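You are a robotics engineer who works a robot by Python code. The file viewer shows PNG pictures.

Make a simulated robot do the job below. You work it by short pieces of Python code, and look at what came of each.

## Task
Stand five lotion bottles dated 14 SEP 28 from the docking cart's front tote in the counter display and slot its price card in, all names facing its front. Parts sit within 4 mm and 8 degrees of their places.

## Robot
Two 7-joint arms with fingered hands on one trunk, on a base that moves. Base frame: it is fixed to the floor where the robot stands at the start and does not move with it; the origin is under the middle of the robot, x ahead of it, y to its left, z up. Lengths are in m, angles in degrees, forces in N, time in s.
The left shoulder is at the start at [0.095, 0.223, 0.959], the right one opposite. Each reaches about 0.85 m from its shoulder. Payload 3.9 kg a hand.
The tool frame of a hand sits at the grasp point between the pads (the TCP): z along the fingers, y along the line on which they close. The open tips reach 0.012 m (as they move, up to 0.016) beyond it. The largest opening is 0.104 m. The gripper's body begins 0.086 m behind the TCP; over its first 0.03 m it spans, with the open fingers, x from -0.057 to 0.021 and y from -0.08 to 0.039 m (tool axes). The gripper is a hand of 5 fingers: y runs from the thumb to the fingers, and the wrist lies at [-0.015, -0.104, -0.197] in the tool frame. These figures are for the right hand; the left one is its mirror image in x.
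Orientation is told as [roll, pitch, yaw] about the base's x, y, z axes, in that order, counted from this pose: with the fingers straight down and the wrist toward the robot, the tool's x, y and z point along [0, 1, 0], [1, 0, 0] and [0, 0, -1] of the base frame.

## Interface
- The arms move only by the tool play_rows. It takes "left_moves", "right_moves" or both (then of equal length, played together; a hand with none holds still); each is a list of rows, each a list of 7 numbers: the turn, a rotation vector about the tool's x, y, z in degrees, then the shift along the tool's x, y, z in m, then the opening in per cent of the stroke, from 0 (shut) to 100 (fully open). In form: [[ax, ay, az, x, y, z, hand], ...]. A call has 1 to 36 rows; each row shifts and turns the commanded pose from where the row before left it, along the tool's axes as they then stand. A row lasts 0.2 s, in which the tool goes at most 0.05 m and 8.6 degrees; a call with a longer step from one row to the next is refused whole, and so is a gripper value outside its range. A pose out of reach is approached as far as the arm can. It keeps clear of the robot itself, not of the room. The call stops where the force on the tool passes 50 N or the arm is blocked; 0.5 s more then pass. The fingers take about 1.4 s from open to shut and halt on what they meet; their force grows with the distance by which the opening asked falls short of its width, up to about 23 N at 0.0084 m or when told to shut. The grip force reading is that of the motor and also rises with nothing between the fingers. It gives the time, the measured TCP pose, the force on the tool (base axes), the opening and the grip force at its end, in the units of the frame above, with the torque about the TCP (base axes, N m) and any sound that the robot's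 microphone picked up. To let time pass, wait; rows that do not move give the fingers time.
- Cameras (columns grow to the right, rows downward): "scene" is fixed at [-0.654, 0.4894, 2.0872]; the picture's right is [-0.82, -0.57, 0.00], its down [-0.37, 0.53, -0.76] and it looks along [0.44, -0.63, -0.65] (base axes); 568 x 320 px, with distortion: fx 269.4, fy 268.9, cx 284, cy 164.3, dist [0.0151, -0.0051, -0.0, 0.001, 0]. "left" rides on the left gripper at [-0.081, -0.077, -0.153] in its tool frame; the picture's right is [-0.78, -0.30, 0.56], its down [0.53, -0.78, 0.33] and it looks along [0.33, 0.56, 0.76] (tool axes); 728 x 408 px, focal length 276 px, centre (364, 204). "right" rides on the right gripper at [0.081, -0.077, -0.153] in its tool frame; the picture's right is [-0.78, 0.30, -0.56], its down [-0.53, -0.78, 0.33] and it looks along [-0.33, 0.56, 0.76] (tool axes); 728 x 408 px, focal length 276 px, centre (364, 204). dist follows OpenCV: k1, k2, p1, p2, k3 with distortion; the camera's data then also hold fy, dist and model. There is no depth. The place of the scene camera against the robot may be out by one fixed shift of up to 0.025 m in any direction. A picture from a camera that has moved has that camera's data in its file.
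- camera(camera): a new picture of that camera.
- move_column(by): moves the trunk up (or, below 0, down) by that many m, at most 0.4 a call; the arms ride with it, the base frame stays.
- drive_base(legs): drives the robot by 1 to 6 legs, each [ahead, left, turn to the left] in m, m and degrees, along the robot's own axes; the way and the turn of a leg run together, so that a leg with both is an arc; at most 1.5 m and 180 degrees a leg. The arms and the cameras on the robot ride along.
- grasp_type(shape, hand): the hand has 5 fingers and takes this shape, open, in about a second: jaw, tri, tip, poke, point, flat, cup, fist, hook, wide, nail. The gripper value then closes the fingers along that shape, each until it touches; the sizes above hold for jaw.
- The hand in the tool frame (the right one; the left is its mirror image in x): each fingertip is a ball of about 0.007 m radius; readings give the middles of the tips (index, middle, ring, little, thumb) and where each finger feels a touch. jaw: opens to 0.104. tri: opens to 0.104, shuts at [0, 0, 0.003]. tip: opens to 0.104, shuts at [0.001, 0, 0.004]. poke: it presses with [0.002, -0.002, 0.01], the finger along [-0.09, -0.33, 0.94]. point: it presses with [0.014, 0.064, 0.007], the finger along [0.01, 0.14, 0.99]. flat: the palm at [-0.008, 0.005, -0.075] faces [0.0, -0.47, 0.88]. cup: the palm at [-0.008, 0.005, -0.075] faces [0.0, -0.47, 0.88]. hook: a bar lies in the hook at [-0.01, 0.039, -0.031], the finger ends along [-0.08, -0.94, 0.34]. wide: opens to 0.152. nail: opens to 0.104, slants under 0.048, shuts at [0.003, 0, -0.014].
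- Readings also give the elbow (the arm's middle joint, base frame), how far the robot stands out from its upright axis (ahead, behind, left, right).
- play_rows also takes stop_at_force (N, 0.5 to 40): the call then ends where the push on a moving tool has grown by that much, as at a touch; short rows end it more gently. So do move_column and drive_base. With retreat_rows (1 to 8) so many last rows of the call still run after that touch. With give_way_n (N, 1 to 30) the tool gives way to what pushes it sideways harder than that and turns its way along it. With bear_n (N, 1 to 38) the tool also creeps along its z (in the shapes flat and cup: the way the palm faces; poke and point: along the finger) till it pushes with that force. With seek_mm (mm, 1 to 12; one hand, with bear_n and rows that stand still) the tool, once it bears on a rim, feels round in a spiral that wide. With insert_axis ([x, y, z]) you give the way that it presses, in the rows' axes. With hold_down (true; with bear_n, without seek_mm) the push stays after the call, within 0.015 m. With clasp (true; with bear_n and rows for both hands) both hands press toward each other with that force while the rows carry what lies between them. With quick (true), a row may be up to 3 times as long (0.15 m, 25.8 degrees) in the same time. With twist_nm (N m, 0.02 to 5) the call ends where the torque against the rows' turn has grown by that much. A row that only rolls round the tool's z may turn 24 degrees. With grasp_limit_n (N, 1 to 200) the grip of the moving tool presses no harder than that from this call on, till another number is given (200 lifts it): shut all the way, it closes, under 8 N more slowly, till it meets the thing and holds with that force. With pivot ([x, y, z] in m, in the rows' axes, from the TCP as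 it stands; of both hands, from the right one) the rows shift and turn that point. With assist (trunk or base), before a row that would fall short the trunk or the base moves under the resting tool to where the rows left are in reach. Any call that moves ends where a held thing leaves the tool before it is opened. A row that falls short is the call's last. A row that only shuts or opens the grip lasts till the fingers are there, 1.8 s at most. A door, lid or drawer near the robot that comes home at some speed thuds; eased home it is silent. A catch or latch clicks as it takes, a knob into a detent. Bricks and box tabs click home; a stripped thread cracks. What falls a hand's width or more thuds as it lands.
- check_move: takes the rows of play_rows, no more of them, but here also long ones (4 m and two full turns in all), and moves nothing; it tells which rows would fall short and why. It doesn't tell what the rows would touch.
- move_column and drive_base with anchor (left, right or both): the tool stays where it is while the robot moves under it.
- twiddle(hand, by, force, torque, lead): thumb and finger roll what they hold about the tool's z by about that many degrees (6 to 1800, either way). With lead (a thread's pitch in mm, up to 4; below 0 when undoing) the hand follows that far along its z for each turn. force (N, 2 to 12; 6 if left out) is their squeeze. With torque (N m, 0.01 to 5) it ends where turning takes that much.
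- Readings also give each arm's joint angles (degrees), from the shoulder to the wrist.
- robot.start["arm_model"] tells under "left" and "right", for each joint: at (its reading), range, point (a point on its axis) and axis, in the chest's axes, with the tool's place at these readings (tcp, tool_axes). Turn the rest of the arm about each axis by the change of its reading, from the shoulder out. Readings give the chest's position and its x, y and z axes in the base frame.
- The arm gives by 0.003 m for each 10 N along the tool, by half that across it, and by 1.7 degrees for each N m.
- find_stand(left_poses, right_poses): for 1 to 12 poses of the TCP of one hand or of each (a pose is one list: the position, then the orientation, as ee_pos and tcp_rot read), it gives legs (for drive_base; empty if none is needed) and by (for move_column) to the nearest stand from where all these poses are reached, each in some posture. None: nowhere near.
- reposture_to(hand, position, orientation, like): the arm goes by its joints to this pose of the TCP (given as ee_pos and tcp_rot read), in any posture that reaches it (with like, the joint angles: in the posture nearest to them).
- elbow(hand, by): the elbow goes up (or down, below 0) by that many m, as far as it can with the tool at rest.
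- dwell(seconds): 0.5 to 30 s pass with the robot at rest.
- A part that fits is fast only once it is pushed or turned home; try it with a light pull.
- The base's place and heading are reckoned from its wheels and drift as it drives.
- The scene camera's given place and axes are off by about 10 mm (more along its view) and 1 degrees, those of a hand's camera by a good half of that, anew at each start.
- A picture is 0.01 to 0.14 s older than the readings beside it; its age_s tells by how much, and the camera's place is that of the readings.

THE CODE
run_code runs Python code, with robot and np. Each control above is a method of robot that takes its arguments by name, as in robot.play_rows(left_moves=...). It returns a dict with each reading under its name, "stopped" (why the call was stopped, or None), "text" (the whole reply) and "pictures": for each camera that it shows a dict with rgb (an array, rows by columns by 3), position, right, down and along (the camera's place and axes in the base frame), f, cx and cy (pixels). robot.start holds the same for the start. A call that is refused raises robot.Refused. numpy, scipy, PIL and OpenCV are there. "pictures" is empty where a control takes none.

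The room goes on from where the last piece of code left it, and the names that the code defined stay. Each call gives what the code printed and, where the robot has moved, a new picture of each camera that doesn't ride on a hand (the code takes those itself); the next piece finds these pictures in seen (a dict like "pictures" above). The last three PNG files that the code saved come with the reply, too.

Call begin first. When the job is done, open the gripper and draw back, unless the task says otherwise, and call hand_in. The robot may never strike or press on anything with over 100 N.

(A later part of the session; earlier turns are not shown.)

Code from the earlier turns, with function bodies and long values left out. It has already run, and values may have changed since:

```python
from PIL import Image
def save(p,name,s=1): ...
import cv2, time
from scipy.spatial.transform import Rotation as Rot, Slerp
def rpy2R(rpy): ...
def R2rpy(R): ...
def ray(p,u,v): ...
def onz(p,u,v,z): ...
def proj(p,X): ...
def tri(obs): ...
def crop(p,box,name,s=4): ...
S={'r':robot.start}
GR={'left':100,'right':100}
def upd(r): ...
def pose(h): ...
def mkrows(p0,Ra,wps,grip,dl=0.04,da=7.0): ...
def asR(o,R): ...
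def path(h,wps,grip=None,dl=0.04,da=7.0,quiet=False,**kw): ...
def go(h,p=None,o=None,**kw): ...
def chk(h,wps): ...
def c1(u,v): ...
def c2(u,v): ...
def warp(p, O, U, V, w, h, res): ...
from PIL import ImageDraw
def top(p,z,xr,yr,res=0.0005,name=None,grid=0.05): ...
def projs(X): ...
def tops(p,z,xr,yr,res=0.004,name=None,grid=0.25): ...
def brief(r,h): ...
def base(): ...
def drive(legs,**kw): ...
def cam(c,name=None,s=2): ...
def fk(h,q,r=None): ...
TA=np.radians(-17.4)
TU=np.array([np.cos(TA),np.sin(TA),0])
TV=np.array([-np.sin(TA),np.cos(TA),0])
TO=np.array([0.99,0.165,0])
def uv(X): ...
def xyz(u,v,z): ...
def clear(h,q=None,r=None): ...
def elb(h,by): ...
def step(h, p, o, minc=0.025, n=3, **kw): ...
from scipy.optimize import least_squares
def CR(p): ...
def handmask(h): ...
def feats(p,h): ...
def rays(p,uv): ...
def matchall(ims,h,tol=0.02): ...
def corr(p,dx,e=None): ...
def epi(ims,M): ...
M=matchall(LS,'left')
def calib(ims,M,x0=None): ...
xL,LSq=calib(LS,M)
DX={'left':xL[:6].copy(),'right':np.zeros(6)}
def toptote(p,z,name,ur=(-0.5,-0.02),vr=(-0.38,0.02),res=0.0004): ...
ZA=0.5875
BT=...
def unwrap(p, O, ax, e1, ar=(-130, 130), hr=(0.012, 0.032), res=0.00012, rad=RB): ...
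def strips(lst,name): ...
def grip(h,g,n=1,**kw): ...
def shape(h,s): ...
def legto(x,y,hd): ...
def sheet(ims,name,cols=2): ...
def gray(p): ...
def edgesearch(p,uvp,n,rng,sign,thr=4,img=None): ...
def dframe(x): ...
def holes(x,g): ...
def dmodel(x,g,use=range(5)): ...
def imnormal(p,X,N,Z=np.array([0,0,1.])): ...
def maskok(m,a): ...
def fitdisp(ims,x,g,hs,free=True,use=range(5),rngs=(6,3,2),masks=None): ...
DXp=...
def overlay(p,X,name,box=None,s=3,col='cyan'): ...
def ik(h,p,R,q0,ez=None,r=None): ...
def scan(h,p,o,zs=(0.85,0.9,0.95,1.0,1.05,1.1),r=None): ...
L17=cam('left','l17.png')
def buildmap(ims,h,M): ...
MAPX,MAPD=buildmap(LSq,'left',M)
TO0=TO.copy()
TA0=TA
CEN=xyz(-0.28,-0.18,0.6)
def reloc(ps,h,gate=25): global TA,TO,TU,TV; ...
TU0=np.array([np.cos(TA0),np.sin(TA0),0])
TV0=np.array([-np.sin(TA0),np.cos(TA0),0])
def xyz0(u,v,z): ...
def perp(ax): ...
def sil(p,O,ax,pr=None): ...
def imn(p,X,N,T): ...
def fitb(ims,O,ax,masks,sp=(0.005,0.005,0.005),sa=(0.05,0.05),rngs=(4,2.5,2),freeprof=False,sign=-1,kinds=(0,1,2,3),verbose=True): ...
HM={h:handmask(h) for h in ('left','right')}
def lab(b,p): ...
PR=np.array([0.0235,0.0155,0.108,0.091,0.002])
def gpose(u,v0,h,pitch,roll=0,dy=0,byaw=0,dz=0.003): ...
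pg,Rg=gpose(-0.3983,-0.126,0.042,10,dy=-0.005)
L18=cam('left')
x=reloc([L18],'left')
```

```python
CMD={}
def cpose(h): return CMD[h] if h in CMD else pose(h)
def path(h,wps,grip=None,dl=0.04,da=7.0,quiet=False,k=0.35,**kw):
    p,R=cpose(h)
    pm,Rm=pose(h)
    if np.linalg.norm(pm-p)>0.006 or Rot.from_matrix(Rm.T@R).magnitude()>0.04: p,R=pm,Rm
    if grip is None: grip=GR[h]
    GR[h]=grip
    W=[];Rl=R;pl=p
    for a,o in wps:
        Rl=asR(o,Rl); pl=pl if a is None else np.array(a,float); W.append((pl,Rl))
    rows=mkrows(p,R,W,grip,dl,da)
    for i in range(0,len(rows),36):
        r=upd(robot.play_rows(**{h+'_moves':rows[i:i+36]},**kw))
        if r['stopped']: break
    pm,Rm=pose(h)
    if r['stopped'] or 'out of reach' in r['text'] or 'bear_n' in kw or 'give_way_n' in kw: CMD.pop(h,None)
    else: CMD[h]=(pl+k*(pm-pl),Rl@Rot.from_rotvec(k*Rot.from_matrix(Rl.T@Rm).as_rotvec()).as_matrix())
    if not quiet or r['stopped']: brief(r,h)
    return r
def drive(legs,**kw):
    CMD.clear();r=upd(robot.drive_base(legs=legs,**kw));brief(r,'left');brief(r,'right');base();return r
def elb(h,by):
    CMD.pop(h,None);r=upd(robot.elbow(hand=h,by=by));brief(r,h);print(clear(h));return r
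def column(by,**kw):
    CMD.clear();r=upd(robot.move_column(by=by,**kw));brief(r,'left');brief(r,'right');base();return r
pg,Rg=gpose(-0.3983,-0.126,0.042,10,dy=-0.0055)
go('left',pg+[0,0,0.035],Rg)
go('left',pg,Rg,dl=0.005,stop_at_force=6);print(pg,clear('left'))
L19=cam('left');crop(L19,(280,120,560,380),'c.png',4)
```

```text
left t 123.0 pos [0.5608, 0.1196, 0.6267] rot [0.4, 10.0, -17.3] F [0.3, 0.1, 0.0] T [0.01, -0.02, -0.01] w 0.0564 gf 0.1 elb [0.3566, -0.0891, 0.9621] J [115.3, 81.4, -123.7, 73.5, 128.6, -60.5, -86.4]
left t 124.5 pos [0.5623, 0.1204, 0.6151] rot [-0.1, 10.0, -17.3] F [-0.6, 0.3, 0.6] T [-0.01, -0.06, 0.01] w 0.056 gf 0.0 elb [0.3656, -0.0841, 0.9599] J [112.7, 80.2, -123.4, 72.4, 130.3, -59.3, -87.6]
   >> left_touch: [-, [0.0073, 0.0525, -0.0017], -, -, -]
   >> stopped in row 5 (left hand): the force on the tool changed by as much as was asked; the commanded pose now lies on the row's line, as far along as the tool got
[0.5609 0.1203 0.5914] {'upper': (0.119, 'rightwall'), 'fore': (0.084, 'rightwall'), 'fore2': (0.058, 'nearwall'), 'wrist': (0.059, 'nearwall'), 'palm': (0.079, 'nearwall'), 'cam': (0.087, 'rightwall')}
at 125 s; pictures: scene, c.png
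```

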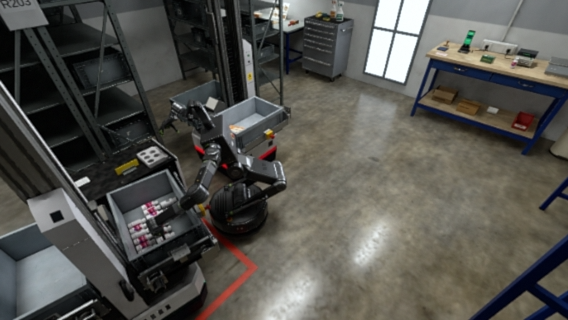

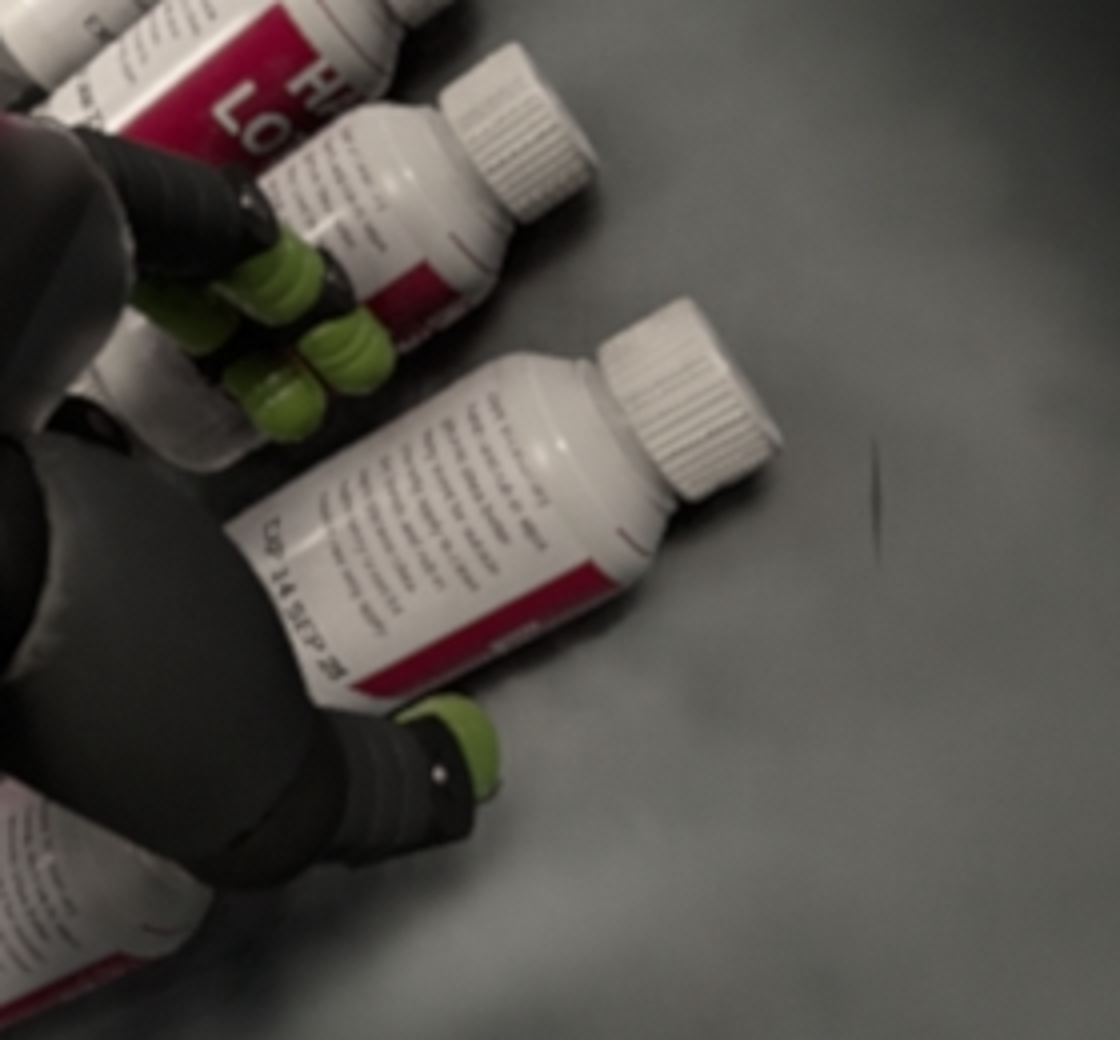

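```python
p,R=pose('left');go('left',p+[0,0,0.035],None,dl=0.01,quiet=True)
r=grip('left',12);print(r['left_fingertips'])
def tipoff(h,R):
    t=np.array(S['r'][h+'_fingertips']);return R@((t[0]+t[1])/2)
Rr=gpose(0,0,0,15)[1];off=tipoff('left',Rr)
pt=xyz(-0.3983+0.0105,-0.126-0.045,ZA+0.0287)-off
step('left',pt+[0,0,0.012],Rr,n=1)
go('left',pt-[0,0,0.004],Rr,dl=0.002,stop_at_force=2);print(pt)
L20=cam('left');crop(L20,(280,120,560,380),'c.png',4)
```

```text
[[-0.0096, 0.0129, 0.0047], [0.009, 0.0124, 0.0045], [0.0257, -0.0077, -0.055], [0.0354, -0.0084, -0.0621], [-0.0005, -0.013, 0.0021]]
left t 128.2 pos [0.5643, 0.1162, 0.6354] rot [0.3, 15.1, -17.2] F [0.4, -0.5, 0.1] T [0.04, 0.02, 0.01] w 0.0107 gf 0.0 elb [0.3591, -0.0857, 0.9624] J [116.1, 81.5, -121.3, 77.7, 119.4, -61.4, -77.8]
  min clear ('fore2', (0.085, 'nearwall'))
left t 130.5 pos [0.5656, 0.1151, 0.6223] rot [0.5, 14.9, -17.1] F [0.5, 0.5, 0.2] T [0.04, 0.01, -0.02] w 0.0114 gf 0.1 elb [0.3624, -0.0835, 0.9652] J [113.8, 80.9, -121.4, 77.0, 120.7, -59.4, -79.1]
   >> left_touch: [-, [0.0125, 0.0111, 0.0119], -, -, -]
   >> stopped in row 8 (left hand): the force on the tool changed by as much as was asked; the commanded pose now lies on the row's line, as far along as the tool got
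[0.5643 0.1164 0.6239]
at 130 s; pictures: scene, c.png
```

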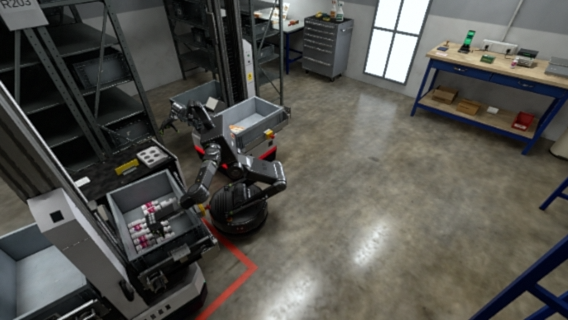

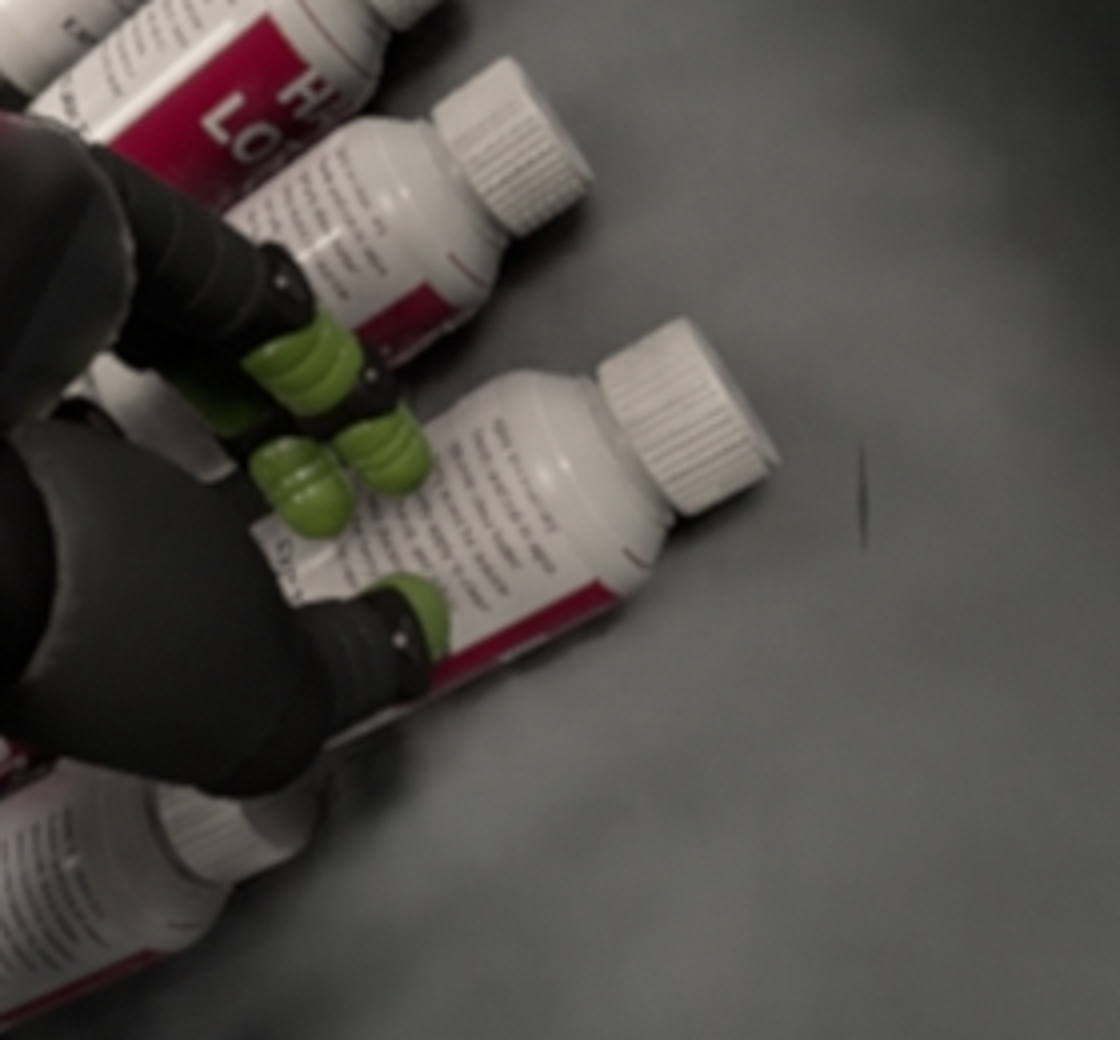

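```python
p,R=pose('left')
go('left',p-0.022*TU+[0,0,0.001],Rr,dl=0.002,bear_n=2)
L21=cam('left');crop(L21,(280,120,560,380),'c.png',3)
```

```text
left t 133.2 pos [0.5447, 0.1217, 0.6266] rot [-0.1, 15.1, -17.4] F [0.4, -0.9, 2.5] T [-0.02, 0.01, -0.04] w 0.012 gf 0.1 elb [0.3587, -0.0904, 0.9578] J [113.4, 82.0, -120.4, 74.5, 121.3, -62.1, -81.9]
   >> left_touch: [[-0.004, 0.0138, 0.0113], -, -, -, -]
at 133 s; pictures: scene, c.png
```

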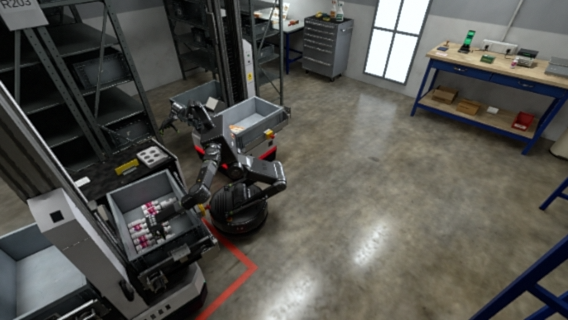

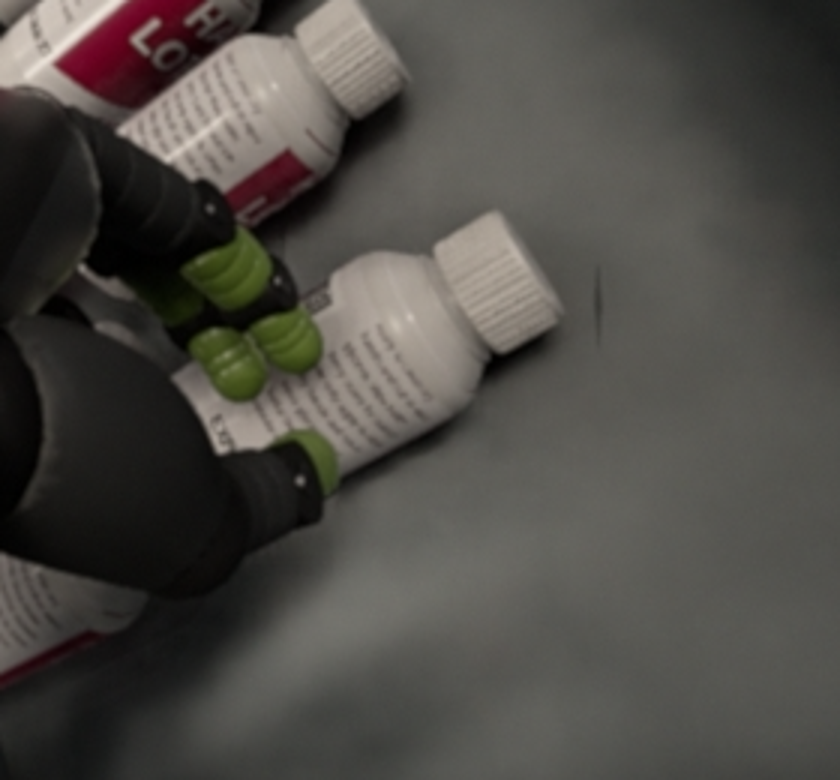

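```python
p,R=pose('left')
go('left',p-0.024*TU+[0,0,-0.001],Rr,dl=0.002,bear_n=2)
p,R=pose('left');go('left',p+[0,0,0.01],Rr,dl=0.002,quiet=True)
step('left',xyz(-0.41,-0.168,0.67),gpose(0,0,0,10)[1],n=1,grip=58)
L22=cam('left');x=reloc([L22],'left');q=corr(L22,DX['left'])
toptote(q,ZA,'t1.png',ur=(-0.5,-0.25),vr=(-0.28,-0.05),res=0.0003)
```

```text
left t 136.4 pos [0.5226, 0.1292, 0.6257] rot [-0.3, 15.2, -17.3] F [0.0, -0.1, 1.3] T [-0.01, -0.02, -0.02] w 0.012 gf 0.0 elb [0.3526, -0.0937, 0.9625] J [112.3, 83.0, -119.6, 71.3, 122.7, -64.0, -86.1]
left t 138.6 pos [0.5531, 0.1239, 0.67] rot [0.0, 9.7, -17.3] F [0.0, -0.8, 0.7] T [0.0, -0.02, 0.01] w 0.0576 gf 0.0 elb [0.3455, -0.0983, 0.9633] J [115.6, 84.4, -114.8, 74.4, 123.4, -68.7, -82.4]
  min clear ('wrist', (0.073, 'nearwall'))
reloc [ 5.6918 -5.007   0.395 ] [ 0.24    0.2849 -0.1409] n 274 inl 140
at 139 s; pictures: scene, t1.png
```

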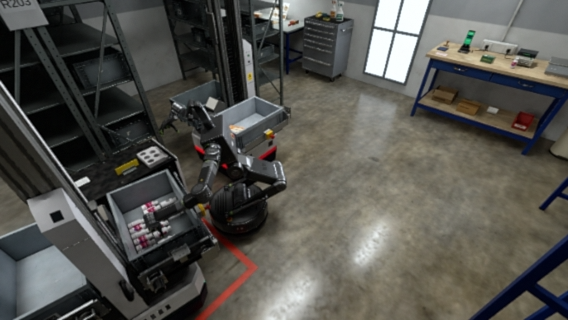

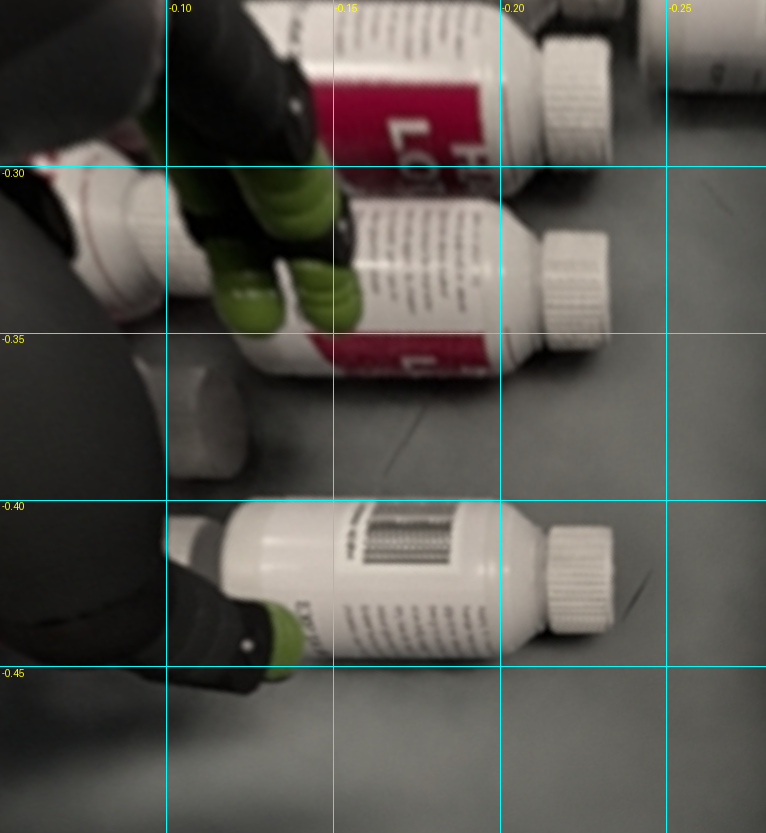

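```python
def dmask(h,q,r=None):
    r=r or S['r'];p=np.array(r[h+'_ee_pos']);R=rpy2R(r[h+'_tcp_rot'])
    m=np.full((408,728),255,np.uint8);fx=(lambda x:x) if h=='left' else (lambda x:736-x);dy=0 if h=='left' else -6
    cv2.fillPoly(m,[np.array([(fx(a),b+dy) for a,b in [(0,255),(90,255),(200,180),(265,140),(310,145),(325,200),(310,225),(335,250),(345,300),(275,315),(215,420),(0,420)]])],0)
    t=proj(q,np.array(r[h+'_fingertips'])@R.T+p)
    for i in (0,1):
        dip=proj(q,(np.array(r[h+'_fingertips'][i])+[0,0.018,-0.018])@R.T+p)[0]
        if r[h+'_fingertips'][i][2]>-0.02: cv2.polylines(m,[np.array([t[i],dip,(fx(305),170+dy)]).astype(np.int32)],False,0,34)
    cv2.line(m,tuple(t[4].astype(int)),(fx(300),270+dy),0,48)
    cv2.line(m,tuple(((t[4]+[fx(300),270+dy])/2).astype(int)),(fx(300),270+dy),0,80)
    return m
def lying(q,u,v0,h='left',m=None):
    O,a,_=fitb([q],xyz(u,v0,ZA),-TV,[dmask(h,q) if m is None else m],sp=(0.005,0.005,0.0005),sa=(0.05,0.002))
    c=O+0.045*a;res=((c-TO)@TU,(O-TO)@TV,np.degrees(np.arctan2(a@TU,-a@TV)));print('u,v0,yaw',np.round(res,4));return res,O,a
(u,v0,by),O,a=lying(q,-0.4235,-0.126)
pg,Rg=gpose(u,v0,0.042,10,dy=-0.002,byaw=by)
go('left',pg+[0,0,0.04],Rg,grip=57)
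go('left',pg,Rg,dl=0.005,stop_at_force=5);print(pg,clear('left'))
```

```text
bottle n [68] rms 0.24 sd [0.1607 0.2376 0.4718 0.2458 0.1139]
u,v0,yaw [-0.4235 -0.1254 -0.3081]
left t 139.5 pos [0.5383, 0.1279, 0.6296] rot [-0.1, 9.7, -17.3] F [-0.1, -0.5, 0.3] T [-0.03, 0.03, 0.01] w 0.0601 gf 0.0 elb [0.3505, -0.0907, 0.9559] J [109.0, 82.7, -116.2, 69.9, 128.8, -64.2, -89.5]
left t 141.5 pos [0.5389, 0.1265, 0.5894] rot [-0.1, 9.7, -17.3] F [0.2, 0.2, -1.5] T [-0.02, -0.01, 0.02] w 0.0601 gf 0.1 elb [0.368, -0.0816, 0.946] J [101.8, 79.5, -116.6, 66.3, 134.5, -59.2, -94.9]
[0.5399 0.1268 0.5908] {'upper': (0.106, 'rightwall'), 'fore': (0.068, 'rightwall'), 'fore2': (0.025, 'nearwall'), 'wrist': (0.025, 'nearwall'), 'palm': (0.052, 'nearwall'), 'cam': (0.067, 'nearwall')}
at 142 s; pictures: scene
```

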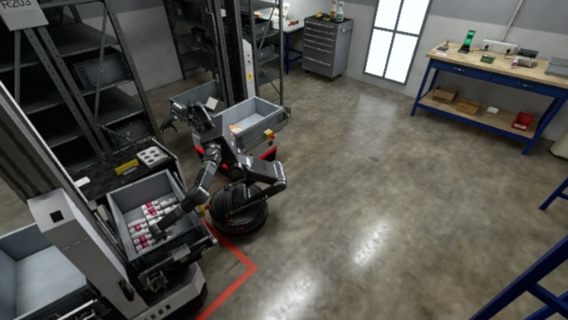

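```python
go('left',pg+0.002*Rg[:,1]+[0,0,0.0005],Rg,quiet=True)
r=grip('left',0,grasp_limit_n=12);brief(r,'left');print(r['left_fingertips'])
p,R=cpose('left');go('left',p+[0,0,0.05]-0.008*TV,None,dl=0.01)
L23=cam('left');crop(L23,(280,120,560,380),'c.png',4)
```

```text
left t 143.4 pos [0.5406, 0.1264, 0.591] rot [0.0, 9.7, -17.3] F [0.1, 0.7, 0.3] T [-0.03, 0.0, -0.04] w 0.04 gf 12.4 elb [0.368, -0.0816, 0.946] J [102.1, 79.6, -116.5, 66.9, 134.0, -59.0, -94.2]
   >> left_mean force: [0.23, 0.05, -0.12]
   >> left_touch: [[-0.0089, 0.0227, 0.0052], [0.0082, 0.0227, 0.0045], -, -, [0.0004, -0.0244, 0.0021]]
   >> right_mean force: [0.24, -0.13, -0.03]
[[-0.0089, 0.0259, 0.005], [0.0075, 0.0262, 0.0039], [0.0248, -0.0073, -0.0578], [0.0362, -0.0076, -0.0639], [0.0001, -0.029, 0.004]]
left t 145.1 pos [0.5389, 0.1197, 0.6395] rot [0.0, 9.7, -17.3] F [0.1, -0.4, -1.6] T [0.03, 0.04, 0.0] w 0.0386 gf 12.0 elb [0.3429, -0.0987, 0.9557] J [108.2, 85.1, -112.3, 73.6, 125.5, -65.2, -86.5]
   >> left_touch: [[-0.0089, 0.0203, 0.0053], [0.0084, 0.0213, 0.0055], -, -, [0.0003, -0.024, 0.0023]]
at 145 s; pictures: scene, c.png
```

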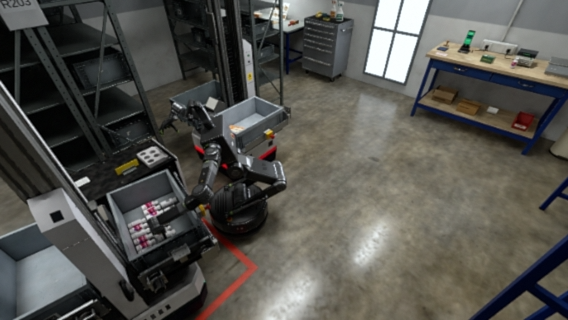

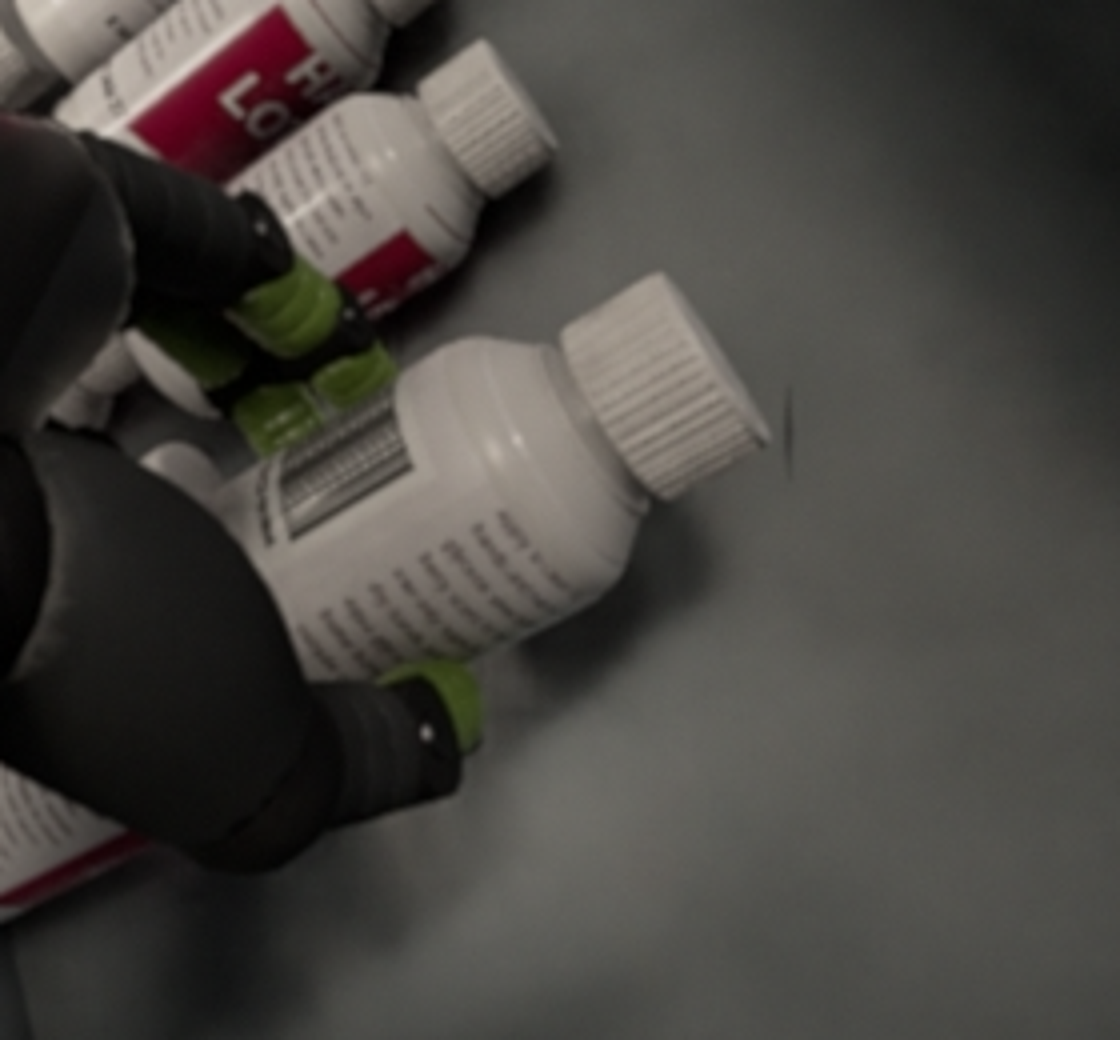

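```python
INH={}
def inhand(h,Ot,at,pic=None,name=None,box=(280,120,560,380),**kw):
    pic=pic or cam(h);q=corr(pic,DX[h]);p,R=pose(h)
    O,a,_=fitb([q],p+R@np.array(Ot),R@np.array(at,float),[dmask(h,q)],**kw)
    if name: overlay(q,sil(q,O,a)[0],name,box,4)
    Ot,at=R.T@(O-p),R.T@a;print('in hand O',Ot,'axis',at,'cap',Ot+0.1*at);return Ot,at
INH['left']=inhand('left',(0.042,0,0.003),(-1,0,0),L23,rngs=(6,3,2))
step('left',xyz(-0.38,-0.19,0.87),None,n=3,dl=0.025)
INH['left']=inhand('left',*INH['left'],name='c.png',rngs=(5,3,2))
```

```text
bottle n [37] rms 0.31 sd [0.5232 0.4011 1.9536 0.6776 2.0742]
in hand O [ 0.0415 -0.0015  0.0051] axis [-0.9997  0.0234  0.0084] cap [-0.0585  0.0008  0.0059]
left t 148.9 pos [0.5791, 0.0893, 0.873] rot [0.1, 9.7, -17.3] F [0.3, -0.2, -1.7] T [-0.04, 0.02, 0.02] w 0.0384 gf 12.0 elb [0.3384, -0.1006, 0.9776] J [125.2, 85.2, -87.2, 82.8, 113.5, -97.8, -58.8]
   >> left_touch: [[-0.009, 0.0213, 0.0053], [0.0085, 0.021, 0.0053], -, -, [0.0, -0.0238, 0.0022]]
  min clear ('upper', (0.143, 'rightwall'))
bottle n [34] rms 0.40 sd [0.6309 0.4943 2.5154 0.7318 2.1773]
in hand O [0.0419 0.0007 0.011 ] axis [-0.9988  0.0311  0.0374] cap [-0.058   0.0038  0.0147]
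at 149 s; pictures: scene, c.png
```

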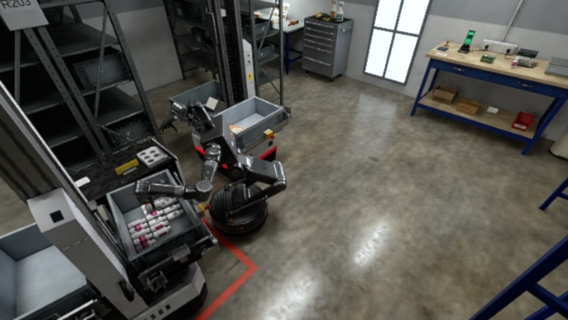

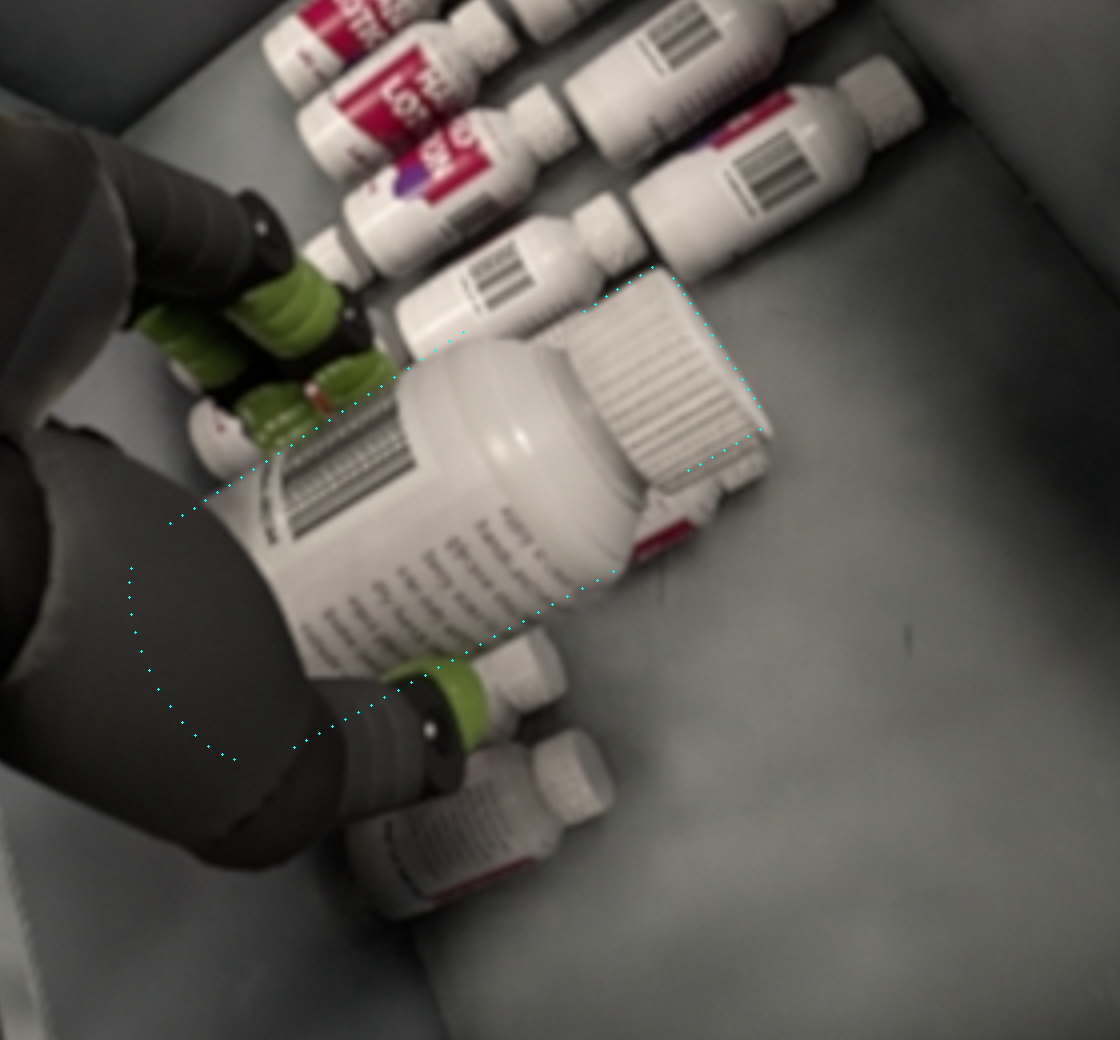

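```python
INH['left']=(np.array([0.0415,-0.0015,0.004]),np.array([-0.9997,0.0234,0.004]))
def Rup(al,tilt=0):
    z=np.array([np.cos(np.radians(al)),np.sin(np.radians(al)),0]);x=np.array([0,0,-1.]);R=np.array([x,np.cross(z,x),z]).T
    return Rot.from_rotvec(R[:,1]*np.radians(tilt)).as_matrix()@R
Hp=np.array([1.02,-0.20,0.88])
for al in (-30,-10,10):
    print('alpha',al);scan('left',Hp,Rup(al),zs=(0.9,0.97,1.04))
for ps in (80,100,120):
    print('psi',ps);scan('right',Hp+[0,0,0.06],(0,0,ps),zs=(0.95,1.02))
for ps in (-40,-20,0):
    print('ins',ps);scan('right',(1.284,-0.244,0.79),(0,0,ps),zs=(0.95,1.02))
```

```text
alpha -30
0.9 err 1.3 [ 77.  47. -77. 126. -15. -38. 172.] [ 0.527 -0.054  0.85 ] {'upper': 0.007, 'fore': 0.011, 'fore2': 0.016, 'wrist': 0.031, 'palm': 0.034, 'cam': 0.054}
0.97 err 2.9 [ 79.  47. -77. 126. -14. -38. 172.] [ 0.528 -0.053  0.854] {'upper': 0.011, 'fore': 0.015, 'fore2': 0.02, 'wrist': 0.033, 'palm': 0.036, 'cam': 0.056}
1.04 err 4.6 [ 80.  47. -78. 126. -13. -38. 172.] [ 0.528 -0.051  0.858] {'upper': 0.016, 'fore': 0.019, 'fore2': 0.024, 'wrist': 0.035, 'palm': 0.037, 'cam': 0.058}
alpha -10
0.9 err 1.5 [ 79.  36. -83. 131. -21. -74. 172.] [ 0.587 -0.063  0.836] {'upper': -0.003, 'fore': -0.001, 'fore2': 0.005, 'wrist': 0.043, 'palm': 0.035, 'cam': 0.066}
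0.97 err 3.0 [ 80.  36. -83. 131. -20. -74. 172.] [ 0.587 -0.062  0.839] {'upper': 0.001, 'fore': 0.002, 'fore2': 0.008, 'wrist': 0.044, 'palm': 0.036, 'cam': 0.067}
1.04 err 4.5 [ 81.  36. -83. 131. -20. -74. 172.] [ 0.588 -0.061  0.843] {'upper': 0.005, 'fore': 0.006, 'fore2': 0.012, 'wrist': 0.045, 'palm': 0.037, 'cam': 0.068}
alpha 10
0.9 err 0.1 [  95.   20. -100.  126.  164.  110.    5.] [ 0.689 -0.078  0.895] {'upper': 0.056, 'fore': 0.041, 'fore2': 0.044, 'wrist': 0.07, 'palm': 0.046, 'cam': 0.093}
0.97 err 1.6 [  96.   20. -101.  126.  164.  110.    6.] [ 0.69  -0.078  0.898] {'upper': 0.059, 'fore': 0.043, 'fore2': 0.046, 'wrist': 0.068, 'palm': 0.045, 'cam': 0.091}
1.04 err 3.2 [  96.   20. -102.  126.  164.  110.    7.] [ 0.691 -0.077  0.902] {'upper': 0.063, 'fore': 0.045, 'fore2': 0.047, 'wrist': 0.067, 'palm': 0.044, 'cam': 0.09}
psi 80
0.95 err 0.0 [102.  18. -50.  99.  65. -99.  35.] [ 1.138 -0.51   0.95 ] {'upper': 0.355, 'fore': 0.328, 'fore2': 0.319, 'wrist': 0.287, 'palm': 0.221, 'cam': 0.286}
1.02 err 0.0 [116.  25. -70.  99.  78. -84.  40.] [ 1.153 -0.549  1.02 ] {'upper': 0.404, 'fore': 0.38, 'fore2': 0.333, 'wrist': 0.287, 'palm': 0.221, 'cam': 0.286}
psi 100
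0.95 err 0.0 [102.  20. -50.  94.  77. -93.  13.] [ 1.144 -0.52   0.95 ] {'upper': 0.364, 'fore': 0.34, 'fore2': 0.331, 'wrist': 0.296, 'palm': 0.224, 'cam': 0.295}
1.02 err 0.0 [116.  27. -71.  94.  91. -76.  15.] [ 1.157 -0.559  1.02 ] {'upper': 0.41, 'fore': 0.392, 'fore2': 0.344, 'wrist': 0.296, 'palm': 0.224, 'cam': 0.295}
psi 120
0.95 err 0.0 [102.  18. -49.  86.  88. -92.  -9.] [ 1.141 -0.515  0.95 ] {'upper': 0.359, 'fore': 0.34, 'fore2': 0.336, 'wrist': 0.304, 'palm': 0.225, 'cam': 0.307}
1.02 err 0.0 [116.  26. -72.  86. 105. -76. -11.] [ 1.155 -0.554  1.02 ] {'upper': 0.407, 'fore': 0.392, 'fore2': 0.354, 'wrist': 0.304, 'palm': 0.225, 'cam': 0.307}
ins -40
0.95 err 0.0 [ 103.   12.  -75.   47.   43. -113.  109.] [ 1.118 -0.479  0.95 ] {'upper': 0.324, 'fore': 0.302, 'fore2': 0.292, 'wrist': 0.292, 'palm': 0.298, 'cam': 0.318}
1.02 err 0.0 [ 118.   11. -114.   47.   80. -100.  117.] [ 1.111 -0.478  1.02 ] {'upper': 0.352, 'fore': 0.328, 'fore2': 0.292, 'wrist': 0.292, 'palm': 0.298, 'cam': 0.318}
ins -20
0.95 err 0.0 [ 104.   20.  -79.   63.   46. -106.   99.] [ 1.144 -0.521  0.95 ] {'upper': 0.364, 'fore': 0.333, 'fore2': 0.29, 'wrist': 0.29, 'palm': 0.298, 'cam': 0.317}
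1.02 err 0.0 [ 118.   20. -108.   63.   70.  -93.  107.] [ 1.139 -0.521  1.02 ] {'upper': 0.387, 'fore': 0.357, 'fore2': 0.29, 'wrist': 0.29, 'palm': 0.298, 'cam': 0.317}
ins 0
0.95 err 0.0 [103.  28. -80.  74.  47. -96.  86.] [ 1.162 -0.559  0.95 ] {'upper': 0.389, 'fore': 0.363, 'fore2': 0.298, 'wrist': 0.298, 'palm': 0.305, 'cam': 0.295}
1.02 err 0.0 [ 119.   27. -106.   74.   66.  -84.   94.] [ 1.157 -0.559  1.02 ] {'upper': 0.41, 'fore': 0.385, 'fore2': 0.298, 'wrist': 0.298, 'palm': 0.305, 'cam': 0.295}
at 149 s; pictures: none, as the robot has not moved
```

```python
print(Rup(0,20)[:,2])
for Hp in (np.array([0.98,-0.24,0.92]),):
  for al,ti in ((-45,0),(-60,0),(-75,0),(-20,30),(-40,30),(-60,30),(-30,45)):
    print('alpha',al,'tilt',ti);scan('left',Hp,Rup(al,ti),zs=(0.9,0.97))
```

```text
[ 0.9397  0.     -0.342 ]
alpha -45 tilt 0
0.9 err 0.1 [ 86.  55. -79. 131.  -6. -21. 172.] [ 0.493 -0.044  0.895] {'upper': 0.051, 'fore': 0.056, 'fore2': 0.061, 'wrist': 0.07, 'palm': 0.073, 'cam': 0.093}
0.97 err 1.9 [ 88.  55. -80. 131.  -5. -21. 172.] [ 0.493 -0.043  0.899] {'upper': 0.055, 'fore': 0.06, 'fore2': 0.065, 'wrist': 0.072, 'palm': 0.074, 'cam': 0.095}
alpha -60 tilt 0
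0.9 err 0.0 [ 88.  54. -79. 119. 146.  -4.  22.] [ 0.498 -0.042  0.9  ] {'upper': 0.057, 'fore': 0.062, 'fore2': 0.07, 'wrist': 0.072, 'palm': 0.073, 'cam': 0.095}
0.97 err 1.5 [ 92.  54. -83. 120. 164.  -4.   6.] [ 0.499 -0.04   0.911] {'upper': 0.068, 'fore': 0.073, 'fore2': 0.076, 'wrist': 0.074, 'palm': 0.074, 'cam': 0.097}
alpha -75 tilt 0
0.9 err 0.1 [ 89.  49. -77. 106. 164. -28.   5.] [ 0.527 -0.041  0.897] {'upper': 0.056, 'fore': 0.061, 'fore2': 0.077, 'wrist': 0.076, 'palm': 0.073, 'cam': 0.099}
0.97 err 1.4 [ 90.  49. -78. 106. 164. -27.   5.] [ 0.527 -0.04   0.9  ] {'upper': 0.059, 'fore': 0.064, 'fore2': 0.08, 'wrist': 0.078, 'palm': 0.074, 'cam': 0.101}
alpha -20 tilt 30
0.9 err 0.0 [ 92.  35. -65. 140.  31. -88. 138.] [ 0.609 -0.048  0.9  ] {'upper': 0.062, 'fore': 0.069, 'fore2': 0.1, 'wrist': 0.16, 'palm': 0.116, 'cam': 0.183}
0.97 err 0.0 [108.  39. -80. 140.  33. -81. 150.] [ 0.594 -0.038  0.97 ] {'upper': 0.124, 'fore': 0.137, 'fore2': 0.148, 'wrist': 0.16, 'palm': 0.116, 'cam': 0.183}
alpha -40 tilt 30
0.9 err 0.0 [ 89.  46. -61. 133.  48. -59. 116.] [ 0.545 -0.04   0.9  ] {'upper': 0.06, 'fore': 0.065, 'fore2': 0.101, 'wrist': 0.149, 'palm': 0.115, 'cam': 0.172}
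0.97 err 0.0 [108.  50. -82. 133.  46. -49. 128.] [ 0.529 -0.034  0.97 ] {'upper': 0.124, 'fore': 0.134, 'fore2': 0.149, 'wrist': 0.149, 'palm': 0.115, 'cam': 0.172}
alpha -60 tilt 30
0.9 err 0.0 [ 89.  48. -60. 121.  81. -44.  78.] [ 0.534 -0.04   0.9  ] {'upper': 0.059, 'fore': 0.064, 'fore2': 0.104, 'wrist': 0.149, 'palm': 0.116, 'cam': 0.172}
0.97 err 0.0 [108.  52. -83. 121.  85. -30.  81.] [ 0.518 -0.034  0.97 ] {'upper': 0.124, 'fore': 0.133, 'fore2': 0.152, 'wrist': 0.149, 'palm': 0.116, 'cam': 0.172}
alpha -30 tilt 45
0.9 err 0.0 [ 92.  31. -55. 132.  48. -92. 115.] [ 0.629 -0.053  0.9  ] {'upper': 0.062, 'fore': 0.07, 'fore2': 0.115, 'wrist': 0.187, 'palm': 0.135, 'cam': 0.21}
0.97 err 0.0 [107.  37. -71. 132.  52. -81. 125.] [ 0.6   -0.039  0.97 ] {'upper': 0.124, 'fore': 0.137, 'fore2': 0.164, 'wrist': 0.187, 'palm': 0.135, 'cam': 0.21}
at 149 s; pictures: none, as the robot has not moved
```

```python
FRONT=np.degrees(DXp[3])-90
def rightfor(a,f,psi):
    f=f-(f@a)*a;f/=np.linalg.norm(f);y=Rot.from_rotvec(a*np.radians(psi-FRONT)).as_matrix()@f
    return np.array([np.cross(y,-a),y,-a]).T
def frontL(th): # th: degrees from tool -z toward the thumb
    return np.array([0,-np.sin(np.radians(th)),-np.cos(np.radians(th))])
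Hp=np.array([0.99,-0.22,0.92]);RH=Rup(-45,35)
a=RH@INH['left'][1];cap=Hp+RH@(INH['left'][0]+0.1*INH['left'][1])
for psi in (-15,10,35):
    RR=rightfor(a,RH@frontL(213),psi);print(psi,R2rpy(RR));scan('right',cap,RR,zs=(0.95,1.02))
RR=rightfor(a,RH@frontL(213),10)
chk('right',[((1.12,-0.40,0.98),(0,0,60)),(cap+0.09*a,RR)])
chk('left',[((0.72,-0.02,0.92),None),(Hp,RH)])
```

```text
-15 [ 33.091  -12.91    66.2476]
0.95 err 0.0 [101.  45. -56. 118.  79. -63.  60.] [ 1.183 -0.661  0.95 ] {'upper': 0.43, 'fore': 0.444, 'fore2': 0.361, 'wrist': 0.315, 'palm': 0.247, 'cam': 0.337}
1.02 err 0.0 [120.  51. -81. 118.  86. -48.  63.] [ 1.178 -0.693  1.02 ] {'upper': 0.438, 'fore': 0.482, 'fore2': 0.361, 'wrist': 0.315, 'palm': 0.247, 'cam': 0.337}
10 [ 25.4073 -25.302   89.304 ]
0.95 err 0.0 [101.  49. -61. 113.  99. -48.  22.] [ 1.183 -0.681  0.95 ] {'upper': 0.434, 'fore': 0.459, 'fore2': 0.364, 'wrist': 0.318, 'palm': 0.248, 'cam': 0.338}
1.02 err 0.0 [122.  53. -87. 113. 112. -33.  16.] [ 1.178 -0.705  1.02 ] {'upper': 0.438, 'fore': 0.491, 'fore2': 0.364, 'wrist': 0.318, 'palm': 0.248, 'cam': 0.338}
35 [ 11.822  -33.4545 116.5324]
0.95 err 0.0 [101.  47. -63. 103. 125. -48. -22.] [ 1.183 -0.671  0.95 ] {'upper': 0.432, 'fore': 0.455, 'fore2': 0.37, 'wrist': 0.322, 'palm': 0.25, 'cam': 0.34}
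1.02 err 0.0 [121.  50. -90. 103. 147. -38. -38.] [ 1.179 -0.691  1.02 ] {'upper': 0.438, 'fore': 0.485, 'fore2': 0.37, 'wrist': 0.322, 'palm': 0.25, 'cam': 0.34}
every row is in reach
right fingertips at the last pose, as now bent (base frame): [[1.047, -0.23, 1.066], [1.063, -0.226, 1.058], [1.103, -0.306, 1.073], [1.116, -0.308, 1.071], [1.055, -0.336, 1.012]]
every row is in reach
left fingertips at the last pose, as now bent (base frame): [[1.012, -0.207, 0.92], [1.005, -0.2, 0.906], [0.937, -0.174, 0.933], [0.928, -0.168, 0.925], [0.97, -0.242, 0.914]]
at 149 s; pictures: scene
```

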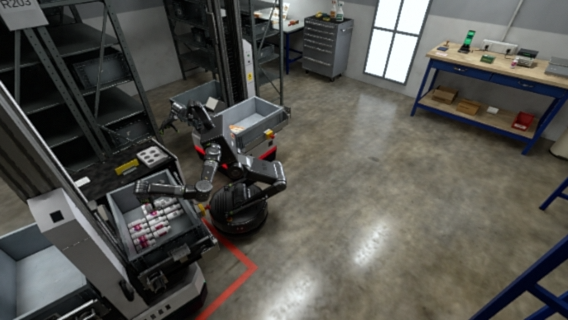

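```python
RR=rightfor(a,RH@frontL(213),0)
path('right',[((1.12,-0.40,0.98),(0,0,60)),(cap+0.10*a,RR)],grip=55)
step('left',(0.72,-0.02,0.92),None,n=2,dl=0.03)
step('left',Hp,RH,n=4,dl=0.03,da=6)
H1=cam('left','l.png');H2=cam('right','r.png')
```

```text
right t 152.0 pos [1.061, -0.2838, 1.0507] rot [29.2, -20.7, 79.6] F [-0.5, -0.2, 0.4] T [0.0, 0.01, -0.01] w 0.0563 gf 0.1 elb [1.1832, -0.66, 0.9435] J [98.5, 44.4, -36.4, 106.2, 96.4, -73.2, 32.3]
   >> left_touch: [[-0.0094, 0.0212, 0.0053], [0.0082, 0.0215, 0.005], -, -, [-0.001, -0.0236, 0.0018]]
left t 154.6 pos [0.7187, -0.021, 0.9206] rot [0.0, 9.9, -17.3] F [-0.9, 1.0, -0.7] T [0.02, -0.01, 0.0] w 0.0386 gf 12.2 elb [0.3909, -0.0709, 1.0092] J [127.2, 73.6, -84.0, 102.3, 115.4, -89.8, -28.1]
   >> left_touch: [[-0.0095, 0.0212, 0.005], [0.0076, 0.0204, 0.0058], -, -, [-0.0001, -0.0239, 0.0013]]
  min clear ('upper', (0.162, 'rightwall'))
left t 160.5 pos [0.9901, -0.2209, 0.916] rot [-55.4, -0.1, 44.9] F [-0.4, 0.3, -1.6] T [0.0, 0.03, -0.04] w 0.0381 gf 11.7 elb [0.5249, -0.0404, 1.0229] J [123.6, 50.1, -97.2, 126.7, 57.3, -36.8, 119.0]
   >> left_touch: [[-0.0092, 0.0206, 0.0051], [0.008, 0.0209, 0.0044], -, -, [-0.0006, -0.0241, 0.002]]
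  min clear ('palm', (0.119, 'farwall'))
at 161 s; pictures: scene, l.png, r.png
```

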